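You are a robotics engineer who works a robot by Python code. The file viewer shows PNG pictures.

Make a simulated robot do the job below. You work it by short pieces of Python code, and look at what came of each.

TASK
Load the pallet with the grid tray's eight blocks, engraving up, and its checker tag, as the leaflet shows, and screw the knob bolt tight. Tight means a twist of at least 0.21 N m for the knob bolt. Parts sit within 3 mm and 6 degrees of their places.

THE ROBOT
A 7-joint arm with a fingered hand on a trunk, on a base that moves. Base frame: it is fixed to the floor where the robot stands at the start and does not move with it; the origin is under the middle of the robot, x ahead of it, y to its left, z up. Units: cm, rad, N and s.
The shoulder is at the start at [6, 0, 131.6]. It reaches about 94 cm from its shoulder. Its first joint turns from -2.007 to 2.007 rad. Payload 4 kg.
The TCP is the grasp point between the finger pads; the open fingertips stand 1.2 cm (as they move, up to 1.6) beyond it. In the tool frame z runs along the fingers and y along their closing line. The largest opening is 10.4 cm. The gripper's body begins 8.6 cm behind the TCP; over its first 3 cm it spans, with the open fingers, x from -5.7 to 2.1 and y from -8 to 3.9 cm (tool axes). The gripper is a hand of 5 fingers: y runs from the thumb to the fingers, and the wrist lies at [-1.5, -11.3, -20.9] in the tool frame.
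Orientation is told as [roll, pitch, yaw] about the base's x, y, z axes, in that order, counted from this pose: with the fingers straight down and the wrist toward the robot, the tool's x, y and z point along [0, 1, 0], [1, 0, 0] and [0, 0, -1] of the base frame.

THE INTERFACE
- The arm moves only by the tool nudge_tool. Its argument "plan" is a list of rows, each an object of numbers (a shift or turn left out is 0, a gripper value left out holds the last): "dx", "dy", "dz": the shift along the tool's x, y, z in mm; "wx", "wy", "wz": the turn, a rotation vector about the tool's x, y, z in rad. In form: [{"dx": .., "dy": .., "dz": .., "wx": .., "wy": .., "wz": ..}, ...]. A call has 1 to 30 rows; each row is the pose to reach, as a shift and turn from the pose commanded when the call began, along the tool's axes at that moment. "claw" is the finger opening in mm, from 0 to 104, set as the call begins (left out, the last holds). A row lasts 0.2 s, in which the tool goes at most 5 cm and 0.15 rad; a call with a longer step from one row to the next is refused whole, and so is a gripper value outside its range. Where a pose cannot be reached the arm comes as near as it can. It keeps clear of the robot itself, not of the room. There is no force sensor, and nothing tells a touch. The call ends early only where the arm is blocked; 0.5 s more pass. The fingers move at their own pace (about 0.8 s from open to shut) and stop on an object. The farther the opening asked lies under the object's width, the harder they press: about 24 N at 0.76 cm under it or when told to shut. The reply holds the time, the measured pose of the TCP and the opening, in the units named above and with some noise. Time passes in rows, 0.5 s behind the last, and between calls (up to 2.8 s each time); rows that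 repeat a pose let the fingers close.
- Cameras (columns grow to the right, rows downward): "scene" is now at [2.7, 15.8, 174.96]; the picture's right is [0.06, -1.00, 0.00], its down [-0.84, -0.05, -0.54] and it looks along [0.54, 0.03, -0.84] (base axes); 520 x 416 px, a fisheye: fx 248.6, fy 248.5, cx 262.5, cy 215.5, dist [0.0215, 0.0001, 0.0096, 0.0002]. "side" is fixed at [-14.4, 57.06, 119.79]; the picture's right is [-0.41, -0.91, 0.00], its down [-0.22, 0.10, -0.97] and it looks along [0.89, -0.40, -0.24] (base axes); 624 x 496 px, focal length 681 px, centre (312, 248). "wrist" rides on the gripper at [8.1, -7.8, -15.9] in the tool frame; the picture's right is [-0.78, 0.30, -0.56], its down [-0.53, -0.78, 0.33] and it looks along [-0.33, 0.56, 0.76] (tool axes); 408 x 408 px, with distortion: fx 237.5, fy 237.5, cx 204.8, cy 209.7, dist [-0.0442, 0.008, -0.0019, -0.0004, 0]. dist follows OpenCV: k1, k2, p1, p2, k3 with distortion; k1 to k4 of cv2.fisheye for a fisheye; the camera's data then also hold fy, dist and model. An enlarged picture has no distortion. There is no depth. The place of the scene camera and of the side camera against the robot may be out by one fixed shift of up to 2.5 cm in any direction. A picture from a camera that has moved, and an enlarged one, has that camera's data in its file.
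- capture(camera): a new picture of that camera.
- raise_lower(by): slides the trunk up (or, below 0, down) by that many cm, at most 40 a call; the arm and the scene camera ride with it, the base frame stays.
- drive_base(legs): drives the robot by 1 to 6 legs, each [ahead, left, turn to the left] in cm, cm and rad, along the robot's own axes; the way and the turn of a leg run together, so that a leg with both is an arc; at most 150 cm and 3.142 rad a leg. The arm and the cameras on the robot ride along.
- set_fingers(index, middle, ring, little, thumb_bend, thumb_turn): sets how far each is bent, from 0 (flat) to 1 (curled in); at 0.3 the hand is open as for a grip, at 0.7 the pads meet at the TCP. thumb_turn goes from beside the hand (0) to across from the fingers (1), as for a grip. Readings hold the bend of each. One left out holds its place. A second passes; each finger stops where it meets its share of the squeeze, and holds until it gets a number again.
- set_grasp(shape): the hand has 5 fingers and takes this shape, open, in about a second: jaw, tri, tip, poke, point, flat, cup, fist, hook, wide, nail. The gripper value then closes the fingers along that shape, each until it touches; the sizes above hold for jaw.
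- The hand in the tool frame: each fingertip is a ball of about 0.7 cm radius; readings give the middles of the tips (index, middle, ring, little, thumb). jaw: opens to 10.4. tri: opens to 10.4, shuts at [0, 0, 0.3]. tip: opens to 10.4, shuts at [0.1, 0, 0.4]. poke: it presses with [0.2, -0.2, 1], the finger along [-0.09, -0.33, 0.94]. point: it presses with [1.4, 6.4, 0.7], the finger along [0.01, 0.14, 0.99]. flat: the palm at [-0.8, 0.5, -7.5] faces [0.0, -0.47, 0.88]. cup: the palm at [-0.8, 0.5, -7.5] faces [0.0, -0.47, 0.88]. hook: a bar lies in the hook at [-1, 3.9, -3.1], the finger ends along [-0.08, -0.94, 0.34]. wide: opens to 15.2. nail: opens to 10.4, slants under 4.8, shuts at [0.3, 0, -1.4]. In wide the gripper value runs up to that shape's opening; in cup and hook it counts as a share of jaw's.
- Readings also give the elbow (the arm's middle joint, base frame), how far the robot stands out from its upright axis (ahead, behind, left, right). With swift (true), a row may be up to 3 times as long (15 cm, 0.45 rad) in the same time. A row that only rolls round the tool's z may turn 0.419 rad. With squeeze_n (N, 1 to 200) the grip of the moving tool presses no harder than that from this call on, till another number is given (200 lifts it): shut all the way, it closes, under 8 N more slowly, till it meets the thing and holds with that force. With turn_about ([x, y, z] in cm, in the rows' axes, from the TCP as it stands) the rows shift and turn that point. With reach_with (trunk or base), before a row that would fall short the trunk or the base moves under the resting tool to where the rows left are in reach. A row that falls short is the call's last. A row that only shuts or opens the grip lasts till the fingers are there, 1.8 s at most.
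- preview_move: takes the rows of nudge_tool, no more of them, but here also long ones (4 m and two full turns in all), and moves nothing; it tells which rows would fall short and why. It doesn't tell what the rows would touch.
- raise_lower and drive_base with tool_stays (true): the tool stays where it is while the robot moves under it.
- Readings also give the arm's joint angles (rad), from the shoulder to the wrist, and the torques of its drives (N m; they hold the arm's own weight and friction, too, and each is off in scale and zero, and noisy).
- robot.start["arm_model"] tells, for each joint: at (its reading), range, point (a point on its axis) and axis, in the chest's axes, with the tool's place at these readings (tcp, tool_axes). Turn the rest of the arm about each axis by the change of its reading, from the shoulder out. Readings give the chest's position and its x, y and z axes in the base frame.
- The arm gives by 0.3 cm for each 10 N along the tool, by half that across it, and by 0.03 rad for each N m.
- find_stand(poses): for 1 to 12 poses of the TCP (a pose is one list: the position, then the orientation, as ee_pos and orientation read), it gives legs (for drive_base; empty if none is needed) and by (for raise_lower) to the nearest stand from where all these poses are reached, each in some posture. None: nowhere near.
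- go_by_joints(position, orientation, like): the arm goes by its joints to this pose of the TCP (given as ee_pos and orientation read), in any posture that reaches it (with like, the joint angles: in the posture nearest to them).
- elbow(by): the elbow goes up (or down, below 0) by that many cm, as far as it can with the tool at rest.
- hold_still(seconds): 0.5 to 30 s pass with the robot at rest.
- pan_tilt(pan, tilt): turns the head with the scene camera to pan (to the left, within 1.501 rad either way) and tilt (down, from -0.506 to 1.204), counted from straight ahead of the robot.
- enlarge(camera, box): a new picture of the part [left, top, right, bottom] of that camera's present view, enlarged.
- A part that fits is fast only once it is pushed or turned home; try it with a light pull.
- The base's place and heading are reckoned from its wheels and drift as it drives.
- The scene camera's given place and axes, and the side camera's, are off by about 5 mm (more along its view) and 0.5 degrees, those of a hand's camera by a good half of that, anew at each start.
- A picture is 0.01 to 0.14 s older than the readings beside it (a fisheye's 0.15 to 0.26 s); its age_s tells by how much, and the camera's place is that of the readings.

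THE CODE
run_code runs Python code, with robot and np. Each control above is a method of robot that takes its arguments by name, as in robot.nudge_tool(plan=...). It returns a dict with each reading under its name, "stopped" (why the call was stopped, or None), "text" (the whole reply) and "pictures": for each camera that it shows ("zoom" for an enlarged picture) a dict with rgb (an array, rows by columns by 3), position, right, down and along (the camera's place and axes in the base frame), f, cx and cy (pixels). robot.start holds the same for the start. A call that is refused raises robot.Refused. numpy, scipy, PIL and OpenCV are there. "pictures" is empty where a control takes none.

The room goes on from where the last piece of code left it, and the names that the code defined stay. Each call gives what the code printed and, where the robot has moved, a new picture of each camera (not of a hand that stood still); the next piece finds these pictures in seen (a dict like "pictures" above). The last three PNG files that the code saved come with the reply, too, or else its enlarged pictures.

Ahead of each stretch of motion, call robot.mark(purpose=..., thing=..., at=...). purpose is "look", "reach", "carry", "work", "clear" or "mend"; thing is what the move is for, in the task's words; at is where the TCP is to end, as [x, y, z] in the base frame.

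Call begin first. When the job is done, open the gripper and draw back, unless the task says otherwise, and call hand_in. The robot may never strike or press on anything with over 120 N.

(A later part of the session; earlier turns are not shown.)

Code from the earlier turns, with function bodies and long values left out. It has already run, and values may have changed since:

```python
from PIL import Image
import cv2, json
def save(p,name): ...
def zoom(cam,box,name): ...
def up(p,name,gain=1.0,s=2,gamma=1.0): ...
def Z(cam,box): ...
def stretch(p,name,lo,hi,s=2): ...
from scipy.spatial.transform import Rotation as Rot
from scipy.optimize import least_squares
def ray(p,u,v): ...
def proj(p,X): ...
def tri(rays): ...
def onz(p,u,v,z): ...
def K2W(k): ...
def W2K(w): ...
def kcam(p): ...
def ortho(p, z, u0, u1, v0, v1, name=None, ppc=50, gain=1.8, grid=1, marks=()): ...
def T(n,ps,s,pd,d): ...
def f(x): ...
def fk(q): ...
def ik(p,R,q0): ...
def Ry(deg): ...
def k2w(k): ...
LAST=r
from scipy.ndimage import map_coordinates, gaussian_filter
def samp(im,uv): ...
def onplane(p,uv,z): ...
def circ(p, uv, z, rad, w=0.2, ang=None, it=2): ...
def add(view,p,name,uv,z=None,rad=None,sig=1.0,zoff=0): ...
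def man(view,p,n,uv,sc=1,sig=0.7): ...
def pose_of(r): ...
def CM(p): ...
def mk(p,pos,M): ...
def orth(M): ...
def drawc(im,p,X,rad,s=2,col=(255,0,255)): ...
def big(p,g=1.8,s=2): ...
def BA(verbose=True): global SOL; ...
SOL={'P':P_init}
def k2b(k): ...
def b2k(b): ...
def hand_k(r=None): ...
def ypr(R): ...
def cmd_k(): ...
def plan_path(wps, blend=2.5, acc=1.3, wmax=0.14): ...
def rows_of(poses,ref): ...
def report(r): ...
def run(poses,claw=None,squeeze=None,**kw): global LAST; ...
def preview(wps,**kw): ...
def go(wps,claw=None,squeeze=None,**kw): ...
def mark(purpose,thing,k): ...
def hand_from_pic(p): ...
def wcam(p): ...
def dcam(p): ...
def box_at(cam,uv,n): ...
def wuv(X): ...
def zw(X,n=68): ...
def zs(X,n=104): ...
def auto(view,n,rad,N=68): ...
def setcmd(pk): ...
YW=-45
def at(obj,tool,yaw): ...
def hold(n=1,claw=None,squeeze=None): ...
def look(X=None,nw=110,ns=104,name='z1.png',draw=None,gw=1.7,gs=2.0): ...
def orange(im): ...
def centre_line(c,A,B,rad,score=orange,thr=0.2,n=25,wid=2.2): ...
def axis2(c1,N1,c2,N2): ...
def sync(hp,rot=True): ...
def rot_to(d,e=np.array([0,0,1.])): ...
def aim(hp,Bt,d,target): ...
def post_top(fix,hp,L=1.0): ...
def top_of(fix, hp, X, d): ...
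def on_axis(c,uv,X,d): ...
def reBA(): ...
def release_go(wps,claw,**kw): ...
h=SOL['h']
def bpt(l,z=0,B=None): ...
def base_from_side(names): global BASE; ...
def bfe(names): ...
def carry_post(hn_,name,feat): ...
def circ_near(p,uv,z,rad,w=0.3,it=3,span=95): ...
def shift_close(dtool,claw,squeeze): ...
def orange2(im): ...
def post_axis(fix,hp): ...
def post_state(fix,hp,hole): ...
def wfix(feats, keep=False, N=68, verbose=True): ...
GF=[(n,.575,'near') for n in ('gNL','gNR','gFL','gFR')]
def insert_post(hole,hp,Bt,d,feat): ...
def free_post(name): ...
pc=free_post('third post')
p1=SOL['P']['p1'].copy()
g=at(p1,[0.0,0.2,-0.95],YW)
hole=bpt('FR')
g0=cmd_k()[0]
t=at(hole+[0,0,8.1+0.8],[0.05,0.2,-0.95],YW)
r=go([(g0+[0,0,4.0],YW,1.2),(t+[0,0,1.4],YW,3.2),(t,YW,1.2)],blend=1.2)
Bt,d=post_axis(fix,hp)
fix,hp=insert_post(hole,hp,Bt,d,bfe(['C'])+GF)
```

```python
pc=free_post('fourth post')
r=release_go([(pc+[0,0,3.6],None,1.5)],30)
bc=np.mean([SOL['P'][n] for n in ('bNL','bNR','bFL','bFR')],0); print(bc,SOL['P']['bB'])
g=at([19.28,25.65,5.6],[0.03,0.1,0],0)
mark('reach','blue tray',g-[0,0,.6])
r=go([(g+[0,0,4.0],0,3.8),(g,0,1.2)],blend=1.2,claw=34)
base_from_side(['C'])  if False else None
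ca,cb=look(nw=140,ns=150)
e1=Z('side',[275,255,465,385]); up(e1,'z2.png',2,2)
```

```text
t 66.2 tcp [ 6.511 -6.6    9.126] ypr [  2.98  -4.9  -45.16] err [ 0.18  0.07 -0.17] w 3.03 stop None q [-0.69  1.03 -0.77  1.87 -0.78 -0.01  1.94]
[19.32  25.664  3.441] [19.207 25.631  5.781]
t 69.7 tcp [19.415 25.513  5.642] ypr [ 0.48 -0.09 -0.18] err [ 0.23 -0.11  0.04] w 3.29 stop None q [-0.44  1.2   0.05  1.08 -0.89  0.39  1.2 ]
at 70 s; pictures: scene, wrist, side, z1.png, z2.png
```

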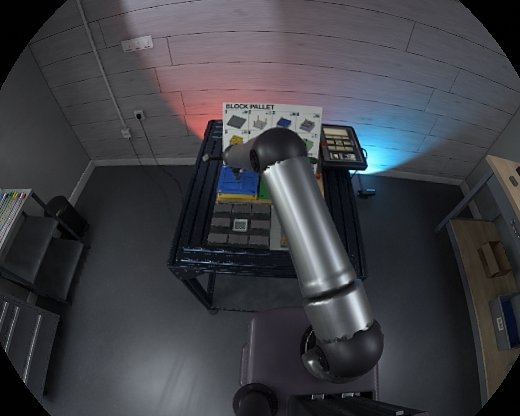

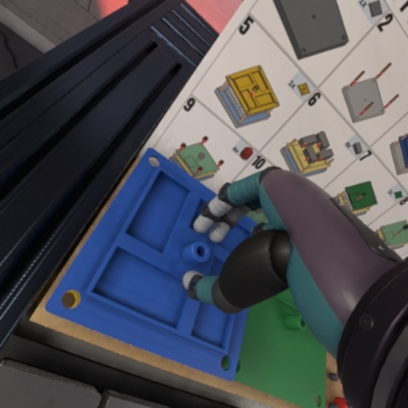

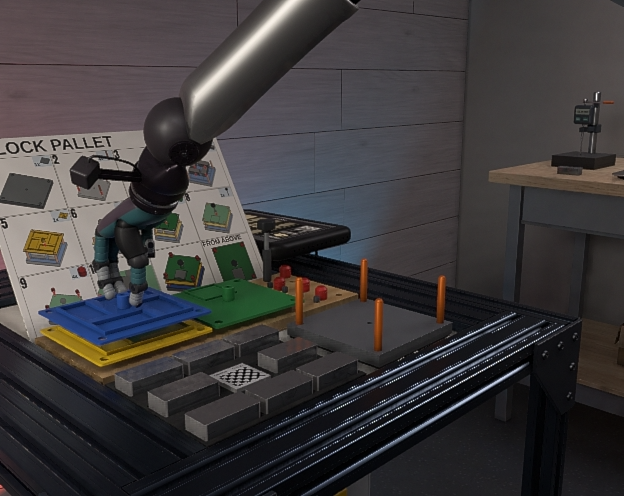

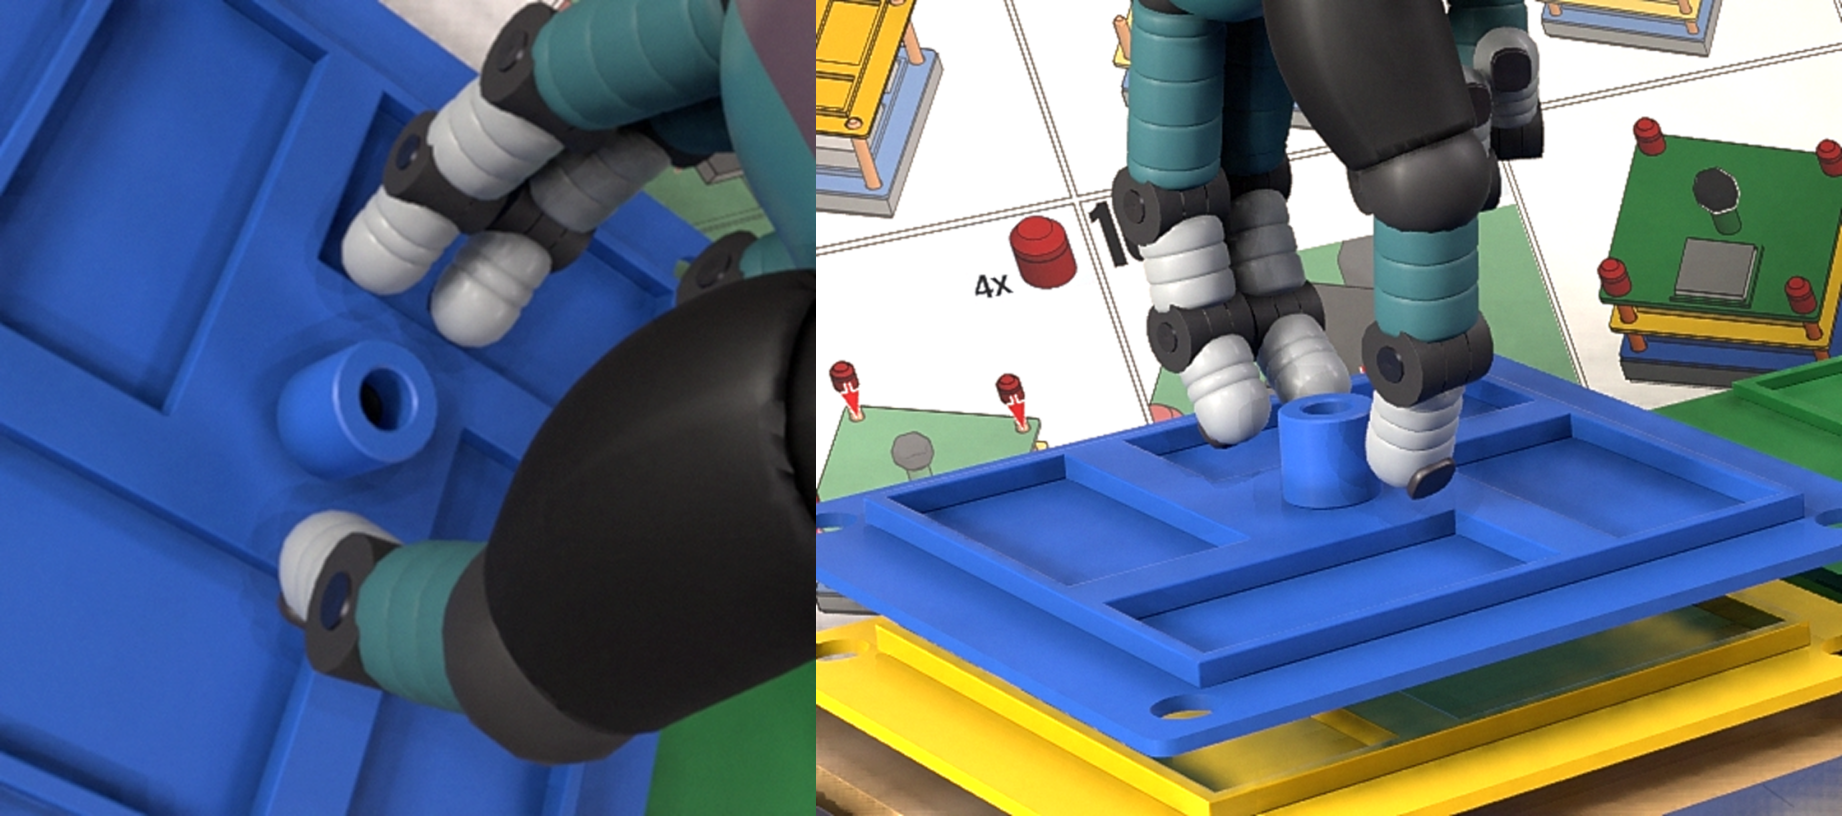

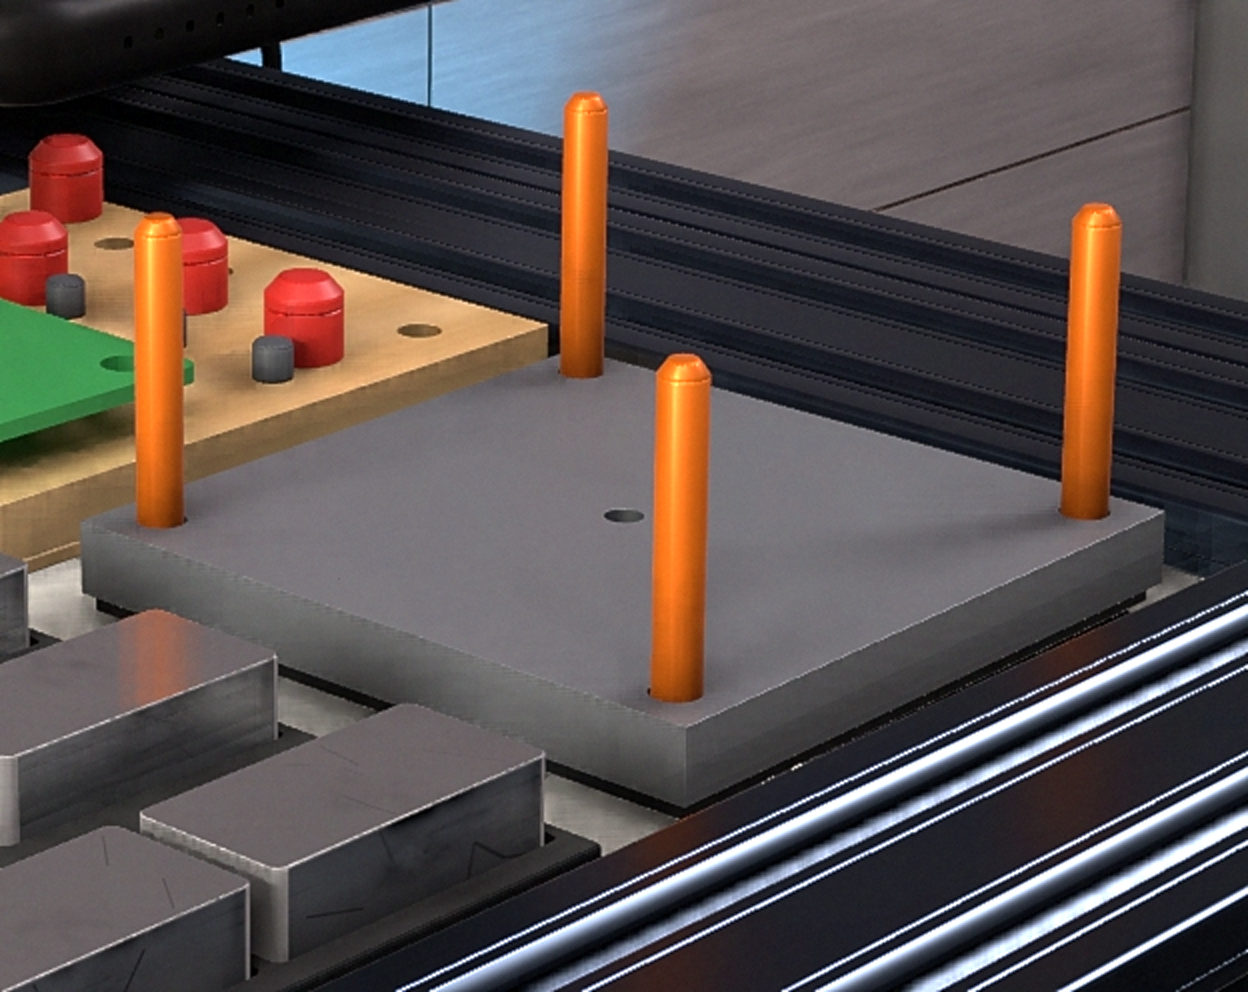

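```python
BF=[(n,.575,'near') for n in ('bNL','bNR','bFL')]
fix,hp=wfix(BF+[('gB',.43,'near')])
full=Z('wrist',[30,130,280,390]); c=fix(full)
ortho(c,3.9,10.5,28,17,34.5,'z1.png',ppc=56,gain=1.8)
cb_=fix(zw([19.3,25.65,5.7],68)); 
for rad in (.43,.88):
    u,r_,e=circ_near(cb_,proj(cb_,[19.3,25.65,5.78]),5.78,rad,w=0.2,span=180 if rad<.5 else 100); print(onplane(cb_,u,5.78),r_,e)
sb=dcam(zs([19.3,25.65,4.5],104)); im=big(sb,2)
def line3(im,c,A,B,s=2,col=(255,0,255)):
    a=(proj(c,A)*s-.5)*16;b=(proj(c,B)*s-.5)*16
    cv2.line(im,(int(a[0]),int(a[1])),(int(b[0]),int(b[1])),col,1,cv2.LINE_AA,4)
def poly3(im,c,P,s=2,col=(255,0,255)):
    for i in range(len(P)): line3(im,c,np.array(P[i],float),np.array(P[(i+1)%len(P)],float),s,col)
def ring(C,r): return [np.array(C)+[r*np.cos(a),r*np.sin(a),0] for a in np.linspace(0,2*np.pi,32,endpoint=False)]
for z in (5.78,3.9): poly3(im,sb,ring([19.3,25.65,z],.88))
Image.fromarray(im).save('z2.png')
print('hand fingertip bottoms',hp[0][2]-0.45-0.7)
```

```text
bNL [-16.9  -0.8] 0.58 0.001 True
bNR [-9.2 -4.1] 0.579 0.004 True
bFL [ 18.3 -41. ] 1.253 0.043 False
gB [-4.3 -2.2] 0.461 0.006 True
3 feat; hand [19.332 25.464  5.744] [ 0.5  -0.03 -0.04] vs cmd [ 0.15 -0.16  0.14] dx [-0.024 -0.115  0.062  0.002  0.002 -0.002] res 1.9
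[19.286 25.686  5.78 ] 0.48110585003008954 0.01612732315727758
[19.326 25.627  5.78 ] 0.9147288427024293 0.01688478961669798
hand fingertip bottoms 4.594188706775846
at 70 s; pictures: z1.png, z2.png
```

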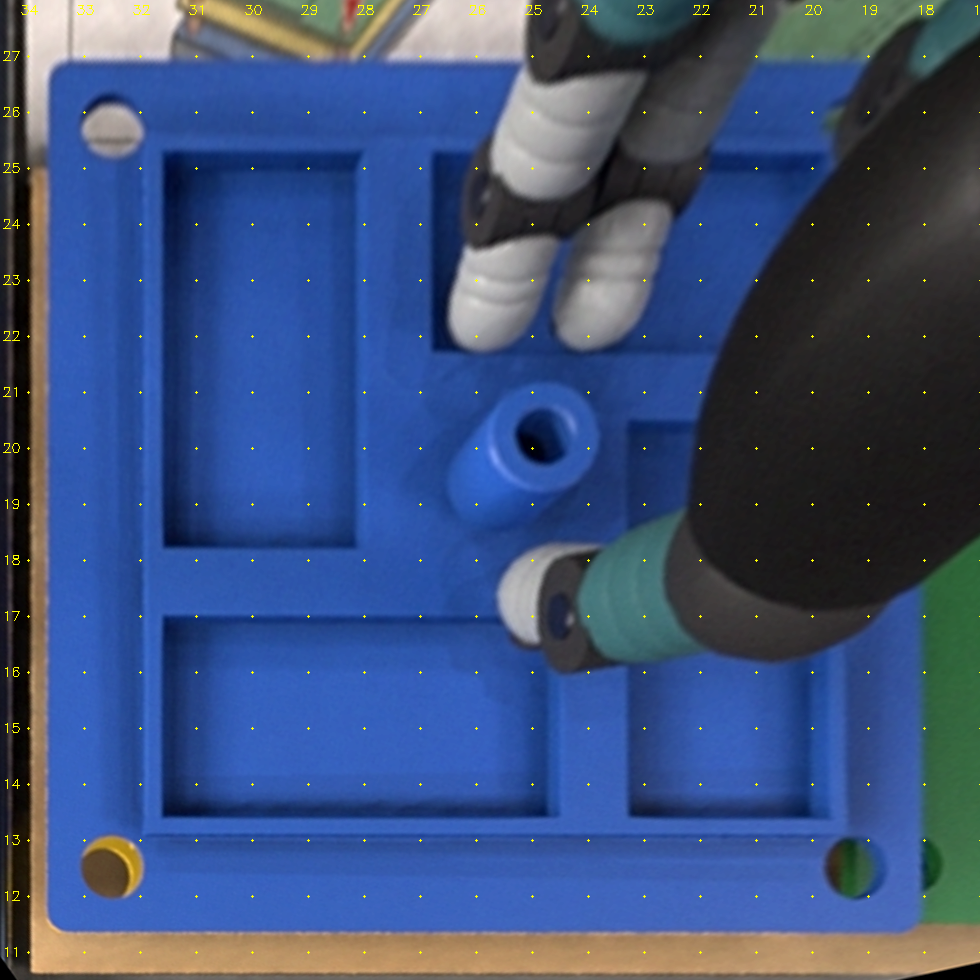

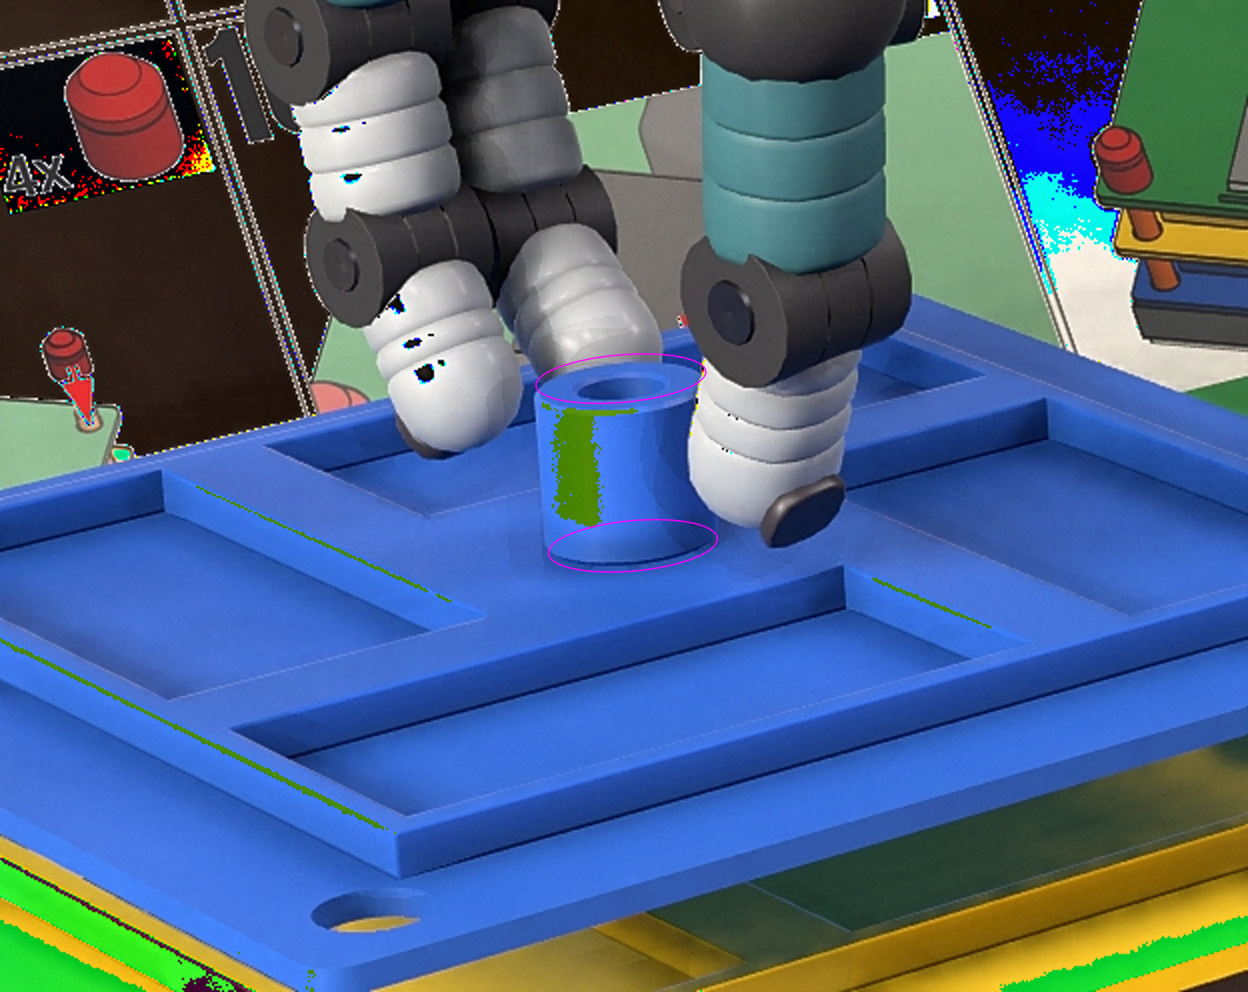

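```python
def big(p,g=1.8,s=2): return cv2.resize(np.clip(p['rgb'].astype(np.float32)*g,0,255).astype(np.uint8),None,fx=s,fy=s,interpolation=cv2.INTER_CUBIC)
print(LAST['fingertips'])
f=np.array(LAST['fingertips'])
for i,uv in [(4,(776,547)),(0,(440,459))]:
    X=hp[0]+hp[1]@f[i]; o,dv=ray(sb,uv[0]/2,uv[1]/2); P=o+dv*((X-o)@dv); print(i,X,P)
sync(hp)
g=at([19.31,25.65,5.24],[0.03,0.1,0],0)
r=go([(g,0,0.3)])
r=hold(1,claw=0,squeeze=24); print(r['fingertips'])
ca,cb=look(nw=140,ns=190)
```

```text
[[0.7, 2.42, 0.45], [-0.94, 2.44, 0.37], [-2.49, -0.68, -5.5], [-3.64, -0.75, -6.18], [0.02, -2.5, 0.23]]
4 [16.832 25.488  5.513] [16.502 25.561  4.521]
0 [21.753 26.166  5.301] [21.69  26.548  4.545]
t 70.5 tcp [19.233 25.657  5.092] ypr [-0.21 -0.09 -0.07] err [ 0.02  0.04 -0.15] w 3.3 stop None q [-0.45  1.22  0.04  1.06 -0.89  0.39  1.21]
t 71.8 tcp [19.303 25.812  5.102] ypr [-0.21 -0.21 -0.07] err [ 0.09  0.19 -0.14] w 1.33 stop None q [-0.45  1.22  0.04  1.06 -0.89  0.39  1.21]
[[0.87, 1.0, 0.4], [-0.89, 1.18, 0.4], [-2.47, -0.72, -5.72], [-3.62, -0.82, -6.37], [0.1, -1.39, 0.21]]
at 72 s; pictures: scene, wrist, side, z1.png
```

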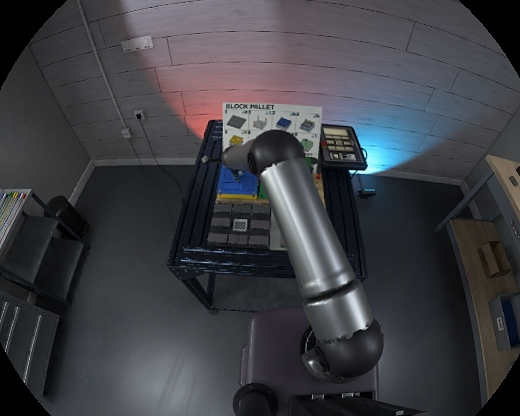

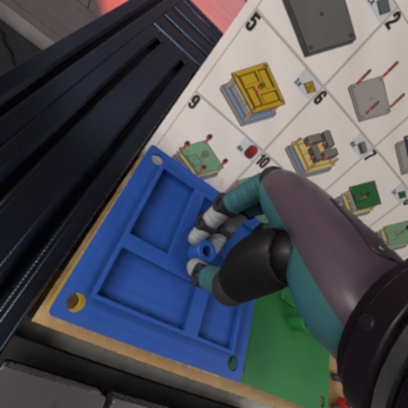

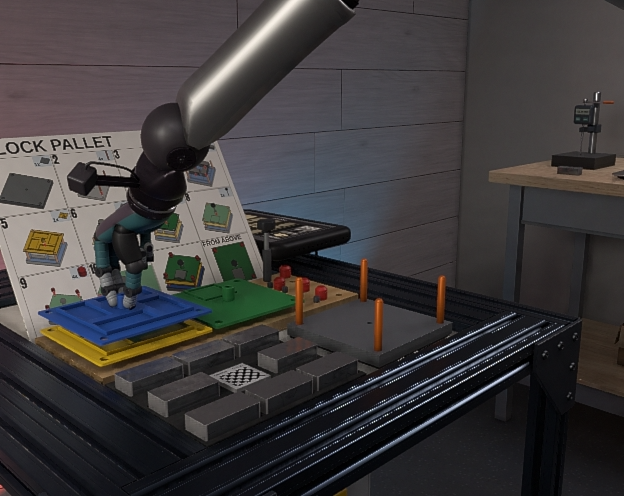

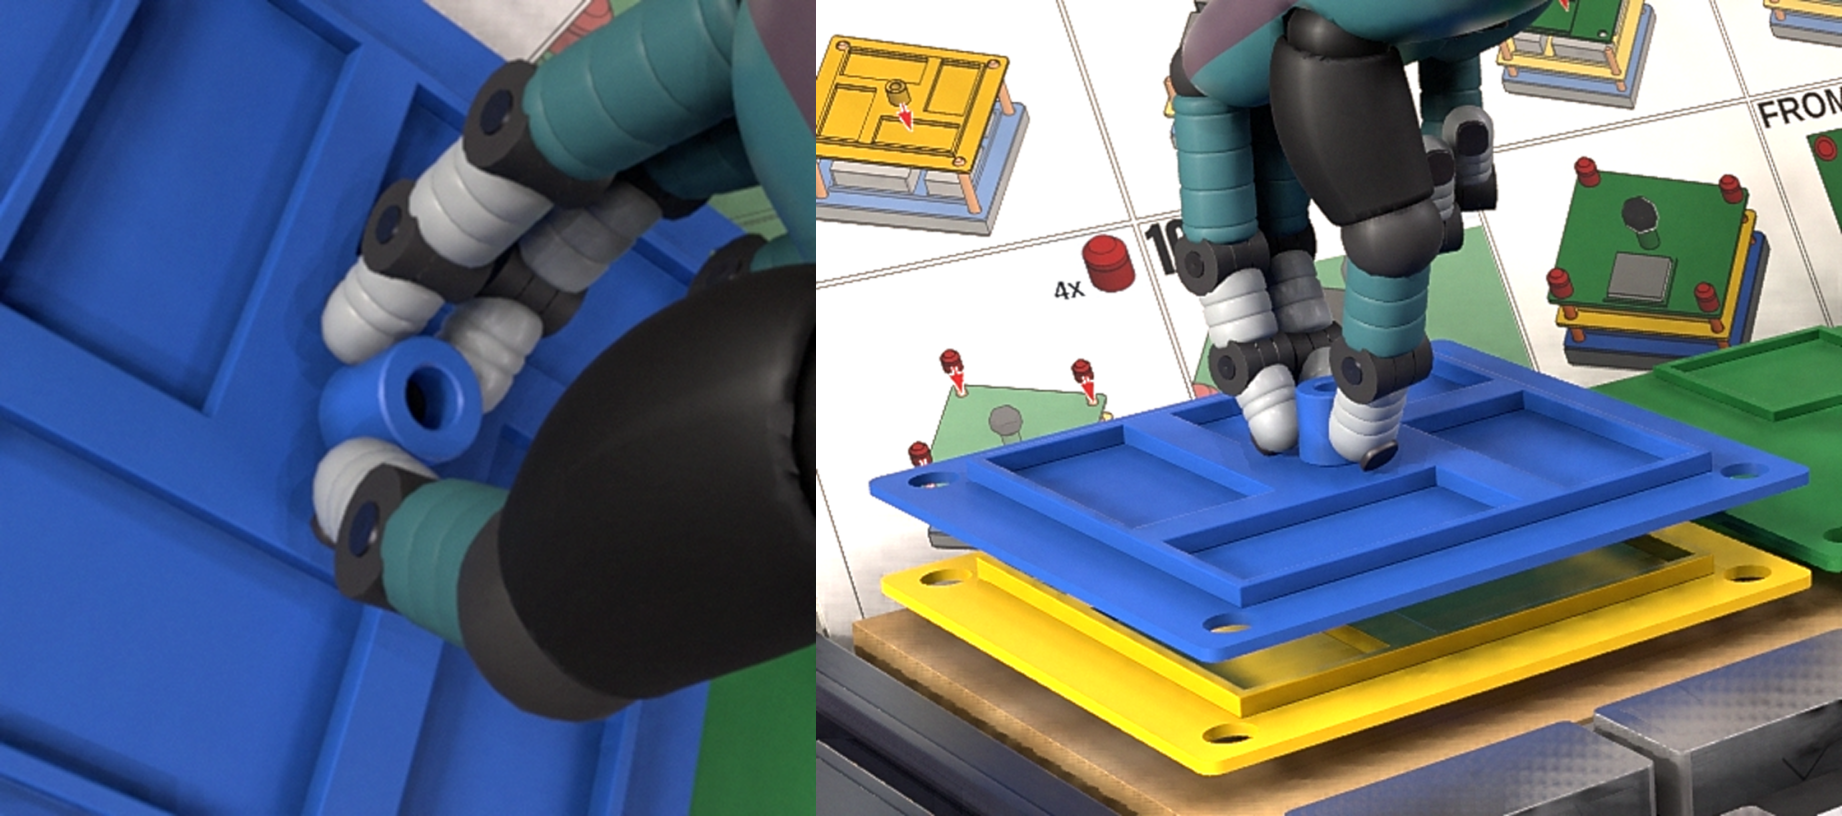

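```python
# post tops from the side camera while they are free
def post_tops(zt=6.6):
    out={}
    for n in ('FL','FR','NR','NL'):
        X=bpt(n); cs=dcam(zs(X+[0,0,4],104))
        N2,n2,_=centre_line(cs,X+[0,0,4.0],X+[0,0,5.9],0.5,score=orange2,thr=0.14)
        T_=X+[0,0,zt]; lat=-(T_-cs['position'])@N2*N2; T_=T_+lat
        ts=np.arange(-1,1,0.005); q=proj(cs,T_+np.outer(ts,[0,0,1.])); v=map_coordinates(gaussian_filter(orange(cs['rgb']),.8),[q[:,1]-.5,q[:,0]-.5],order=1)>0.2
        out[n]=(lat,ts[np.flatnonzero(~v).min()]+zt-0.27*0.29 if (~v).any() else None); print(n,lat[:2],out[n][1])
    return out
PTOP=post_tops()
g0=cmd_k()[0]; t=at(bpt('C',10.1),[0.03,0.0,0],0.7)
mark('carry','blue tray',bpt('C',2.2))
r=go([(g0+[0,0,6.0],0,1.2),(t+[0,0,1.2],0.7,2.8),(t,0.7,1.0)],blend=1.5,acc=0.9); print(r['fingertips'])
ca,cb=look(bpt('C',7),nw=330,ns=210)
```

```text
FL [0.027 0.028] 6.596700000000001
FR [0.009 0.007] 6.541700000000001
NR [0.01  0.006] 6.601700000000001
NL [-0.014 -0.011] 6.561700000000001
t 76.3 tcp [-0.046 -0.038 10.071] ypr [-0.15 -0.21  0.68] err [ 0.08  0.16 -0.03] w 0.42 stop None q [-0.68  0.88 -0.76  2.12 -0.79 -0.53  1.16]
[[0.19, 0.12, 0.22], [-1.1, 0.36, 0.16], [-2.45, -0.42, -6.44], [-3.66, -0.54, -6.91], [-0.19, -0.13, -0.24]]
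at 77 s; pictures: scene, wrist, side, z1.png
```

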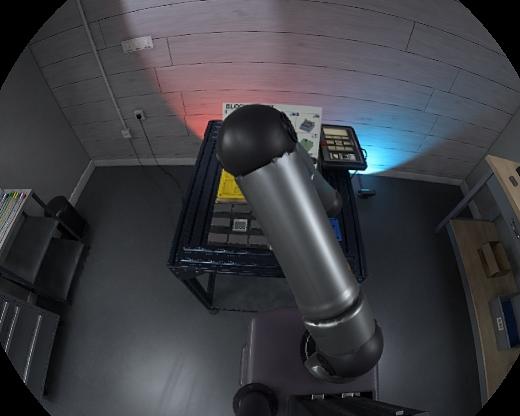

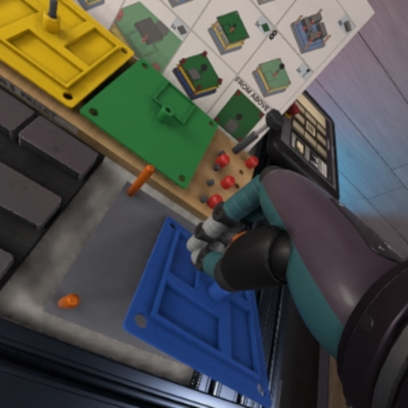

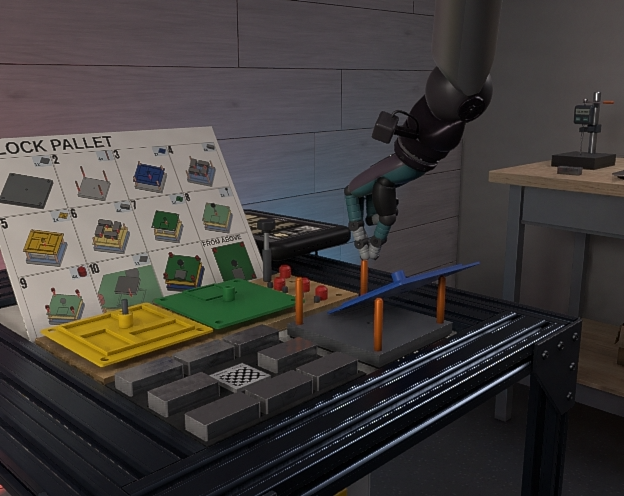

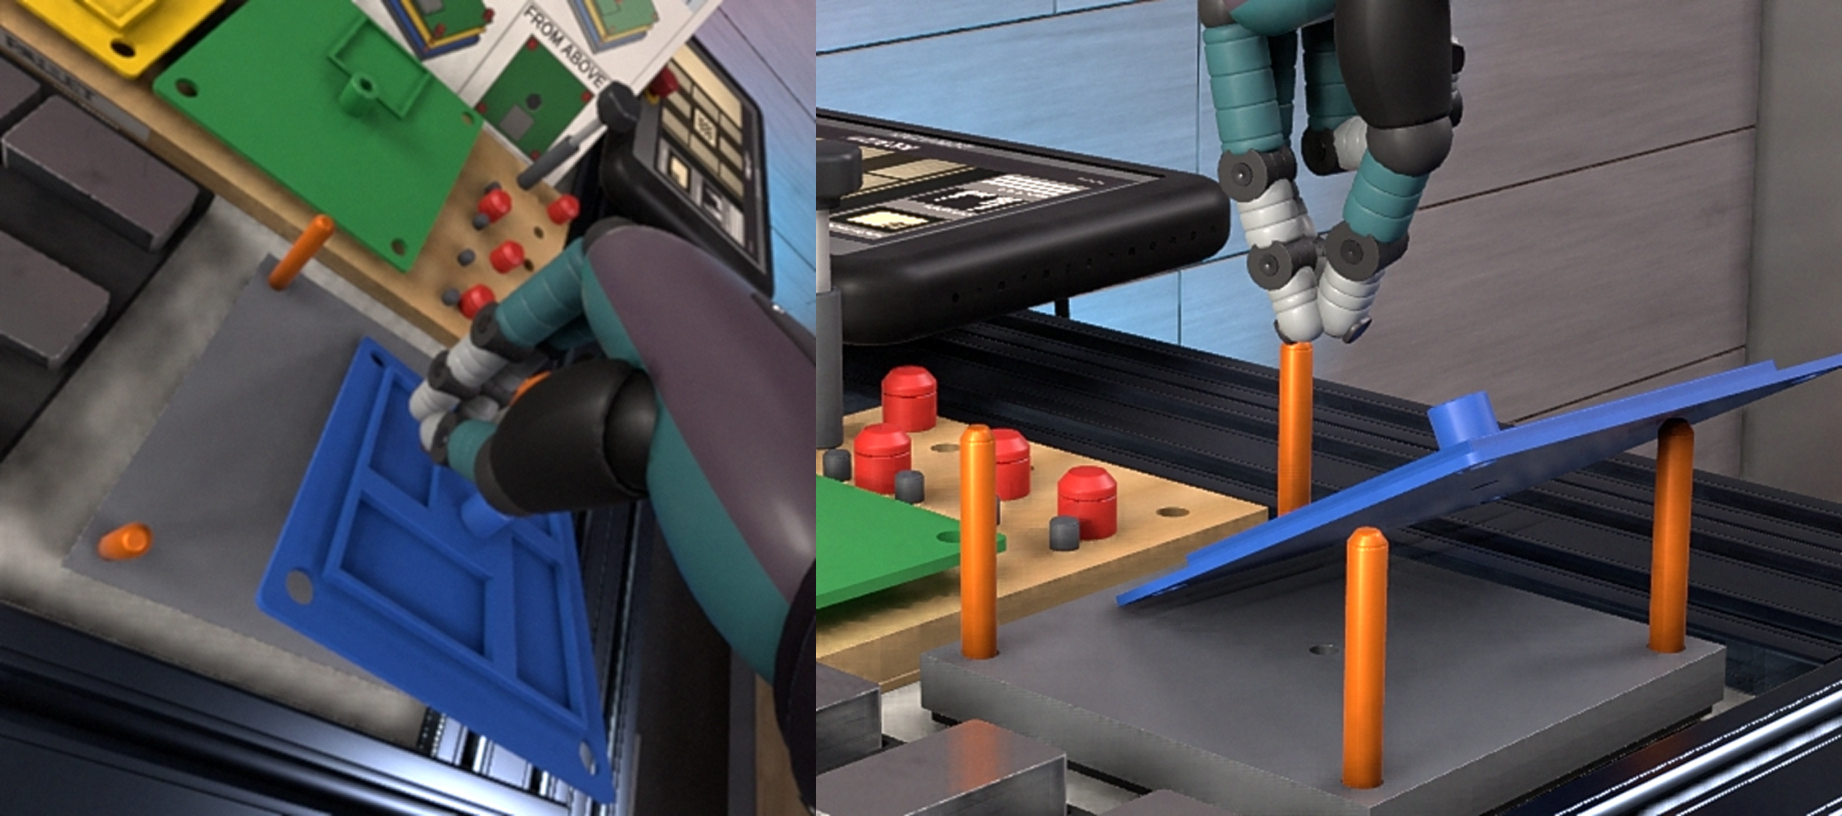

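```python
fix,hp=wfix(GF)
M_w=fix(Z('wrist',[105,200,313,408])); up(M_w,'z1.png',2.2,3)
M_s=dcam(Z('side',[320,230,490,365])); up(M_s,'z2.png',2.2,2)
M_c=Z('scene',[270,180,370,280]); up(M_c,'z3.png',2.2,2)
print(LAST['bend'])
```

```text
gNL [-4.9  5.7] 0.57 0.005 True
gNR [-5.1  3. ] 0.564 0.006 True
gFL [1.2 2.4] 0.283 0.02 False
gFR [-6.1  3. ] 0.563 0.008 True
3 feat; hand [-0.109 -0.098 10.074] [-0.07 -0.23  0.49] vs cmd [ 0.01  0.1  -0.03] dx [-0.021 -0.038  0.069  0.    -0.002 -0.002] res 0.4
[0.72, 0.71, 1.0, 1.0, 0.68, 1.0]
at 77 s; pictures: z1.png, z2.png, z3.png
```

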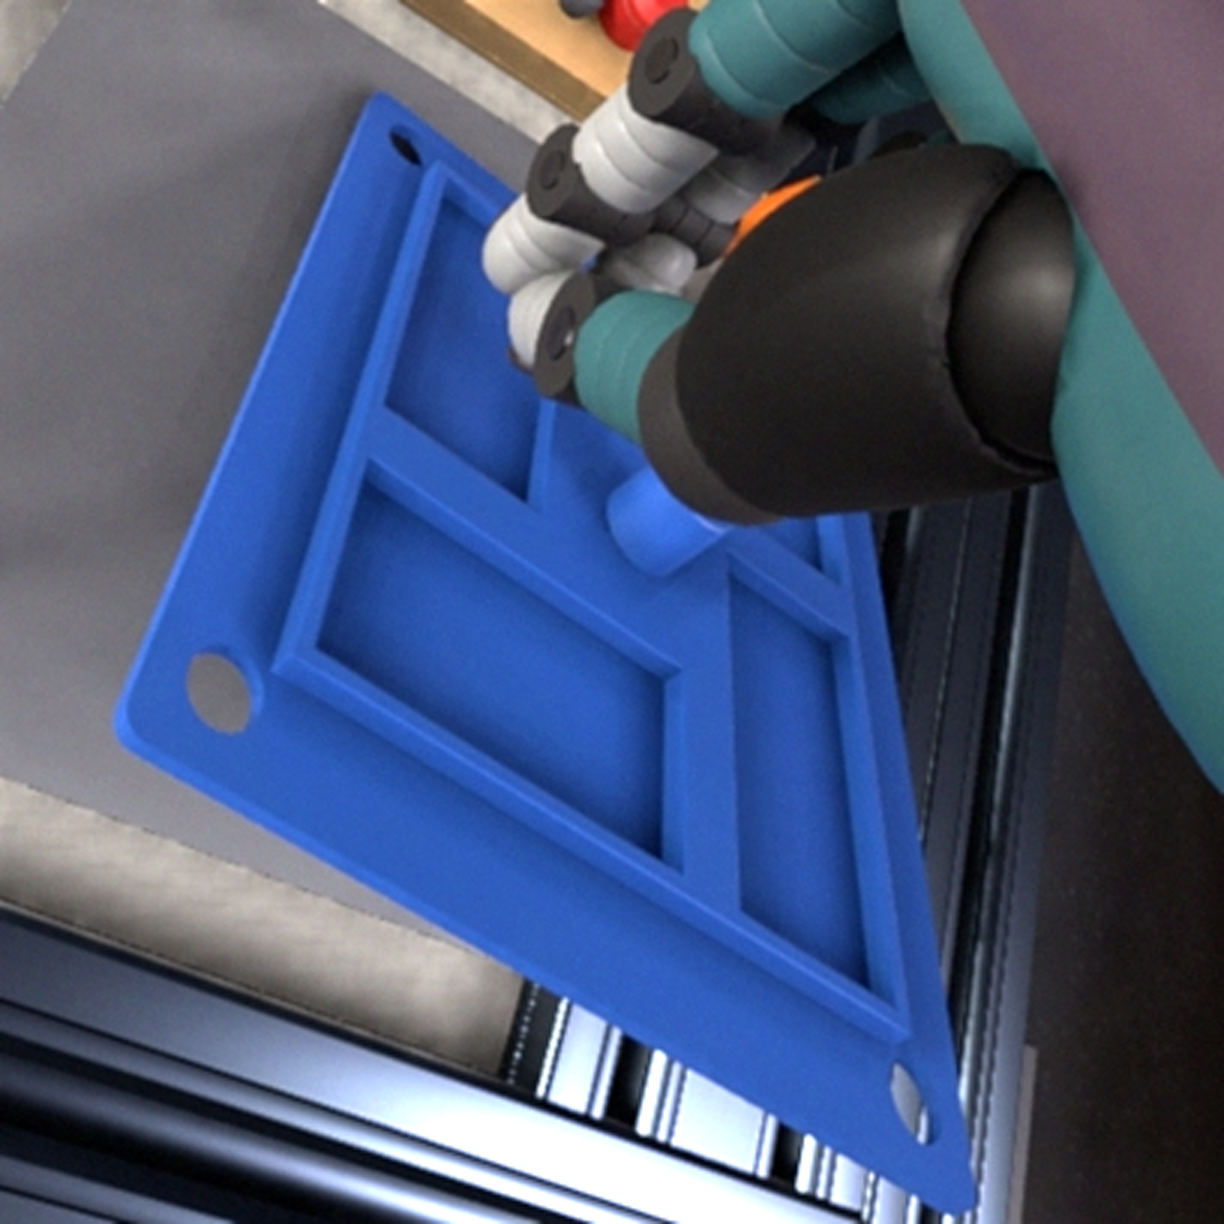

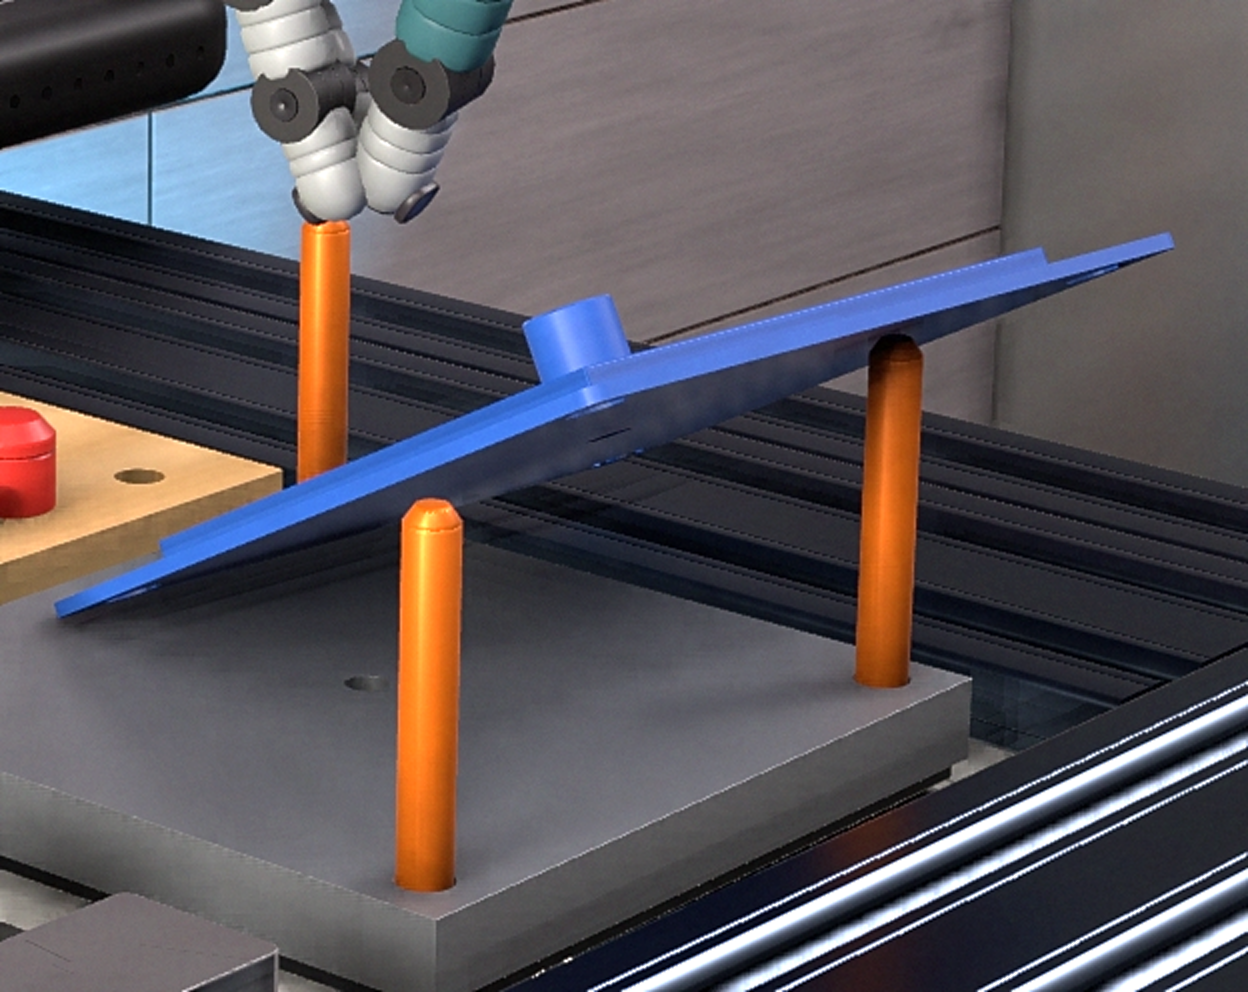

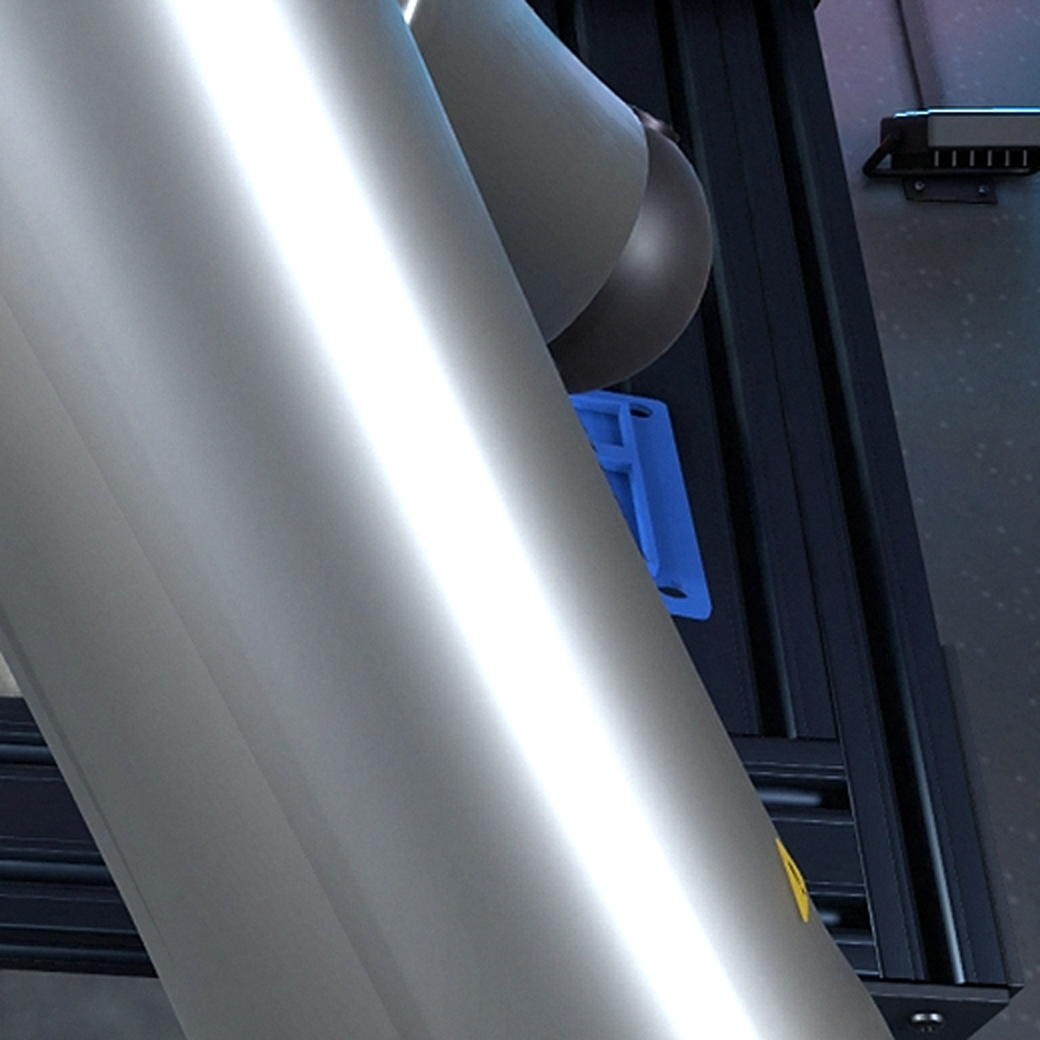

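```python
A_,B_,C_=5.97,2.48,1.1
def pockets(m=1):
    R_=[((-C_,A_),(B_,A_)),((-A_,-B_),(-C_,A_)),((-A_,C_),(-A_,-B_)),((B_,A_),(-A_,C_))]
    return [[(u[i],m*v[j]) for i,j in((0,0),(0,1),(1,1),(1,0))] for u,v in R_]
def plate_polys(kind):
    P=[[(s*7.97,t*7.97,0) for s,t in((1,1),(1,-1),(-1,-1),(-1,1))]]
    P+=[ring([s*h,t*h,0],.578) for s in(1,-1) for t in(1,-1)]
    if kind!='g':
        P+=[[(s*6.28,t*6.28,.5) for s,t in((1,1),(1,-1),(-1,-1),(-1,1))]]
        P+=[[(a,b,.5) for a,b in q] for q in pockets(1 if kind=='b' else -1)]
        P+=[ring([0,0,2.25],.89),ring([0,0,.5],.89)]
    else: P+=[ring([0,0,1.95],.89),ring([0,0,0],.89)]
    return P
def draw_obj(im,c,pose,polys,s,col=(255,0,255)):
    for P in polys: poly3(im,c,[pose[0]+pose[1]@np.array(x,float) for x in P],s,col)
def pnp(obs,p0,R0_):
    def f(x):
        R=Rot.from_rotvec(x[3:]).as_matrix()@R0_
        return np.concatenate([proj(c,p0+x[:3]+R@np.array(X,float))-np.array(uv)/s for c,s,X,uv in obs])
    r=least_squares(f,np.zeros(6),loss='soft_l1'); print('res',r.fun.round(1))
    return p0+r.x[:3],Rot.from_rotvec(r.x[3:]).as_matrix()@R0_
ob=[(M_w,3,X,uv) for X,uv in [((-A_,A_,.5),(315,648)),((-B_,A_,.5),(369,458)),((-B_,-C_,.5),(682,669)),((-A_,-C_,.5),(682,872)),((-C_,A_,.5),(384,405)),((-C_,B_,.5),(527,503)),((A_,A_,.5),(445,180)),((-A_,-B_,.5),(738,910)),((C_,-B_,.5),(728,553)),((C_,-A_,.5),(850,638)),((-h,h,0),(223,692)),((h,h,0),(405,144)),((-h,-h,0),(912,1102))]]
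ob+=[(M_s,2,X,uv) for X,uv in [((0,0,2.25),(566,308)),((6.28,6.28,.5),(160,543)),((-6.28,-6.28,.5),(1041,248)),((-6.28,6.28,.5),(588,367))]]
PL=pnp(ob,np.array([-2,-6,4.]),Rot.from_euler('y',20,degrees=True).as_matrix())
print(PL[0],Rot.from_matrix(PL[1]).as_euler('xyz',degrees=True),PL[1][:,2])
for s,t in((1,1),(1,-1),(-1,-1),(-1,1)): print(s,t,PL[0]+PL[1]@[s*7.97,t*7.97,-.3])
for n in('FR','NR','FL','NL'): print(n,PL[1].T@(bpt(n,6.6)-PL[0]),PL[1].T@(bpt(n,0)-PL[0]))
im=big(M_w,2.2,3); draw_obj(im,M_w,PL,plate_polys('b'),3); Image.fromarray(im).save('z1.png')
im=big(M_s,2.2,2); draw_obj(im,M_s,PL,plate_polys('b'),2); Image.fromarray(im).save('z2.png')
```

```text
res [-0.6  0.6 -1.3  1.5 -0.2  2.4 -0.   1.9 -0.7 -0.8  3.   2.2  0.1 -2.1  2.6  2.3  0.8  0.2 -0.4  0.3  1.1 -0.6  1.1  0.3  1.2 -0.8 -2.1  1.3 -4.4  0.1 -0.1
  0.3 -3.9 -0. ]
[-1.086 -5.799  4.039] [ 0.256 28.537 -5.666] [ 0.475 -0.052  0.879]
1 1 [ 6.543  1.455 -0.001]
1 -1 [  4.935 -14.404  -0.063]
-1 -1 [ -9.    -13.021   7.552]
-1 1 [-7.392  2.837  7.614]
FR [ 5.72  -0.268  6.027] [ 8.873 -0.294  0.229]
NR [-6.138 -1.804 -0.415] [-2.985 -1.83  -6.213]
FL [ 4.397 13.227  5.247] [ 7.55  13.201 -0.551]
NL [-7.462 11.692 -1.195] [-4.309 11.666 -6.993]
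at 77 s; pictures: z1.png, z2.png
```

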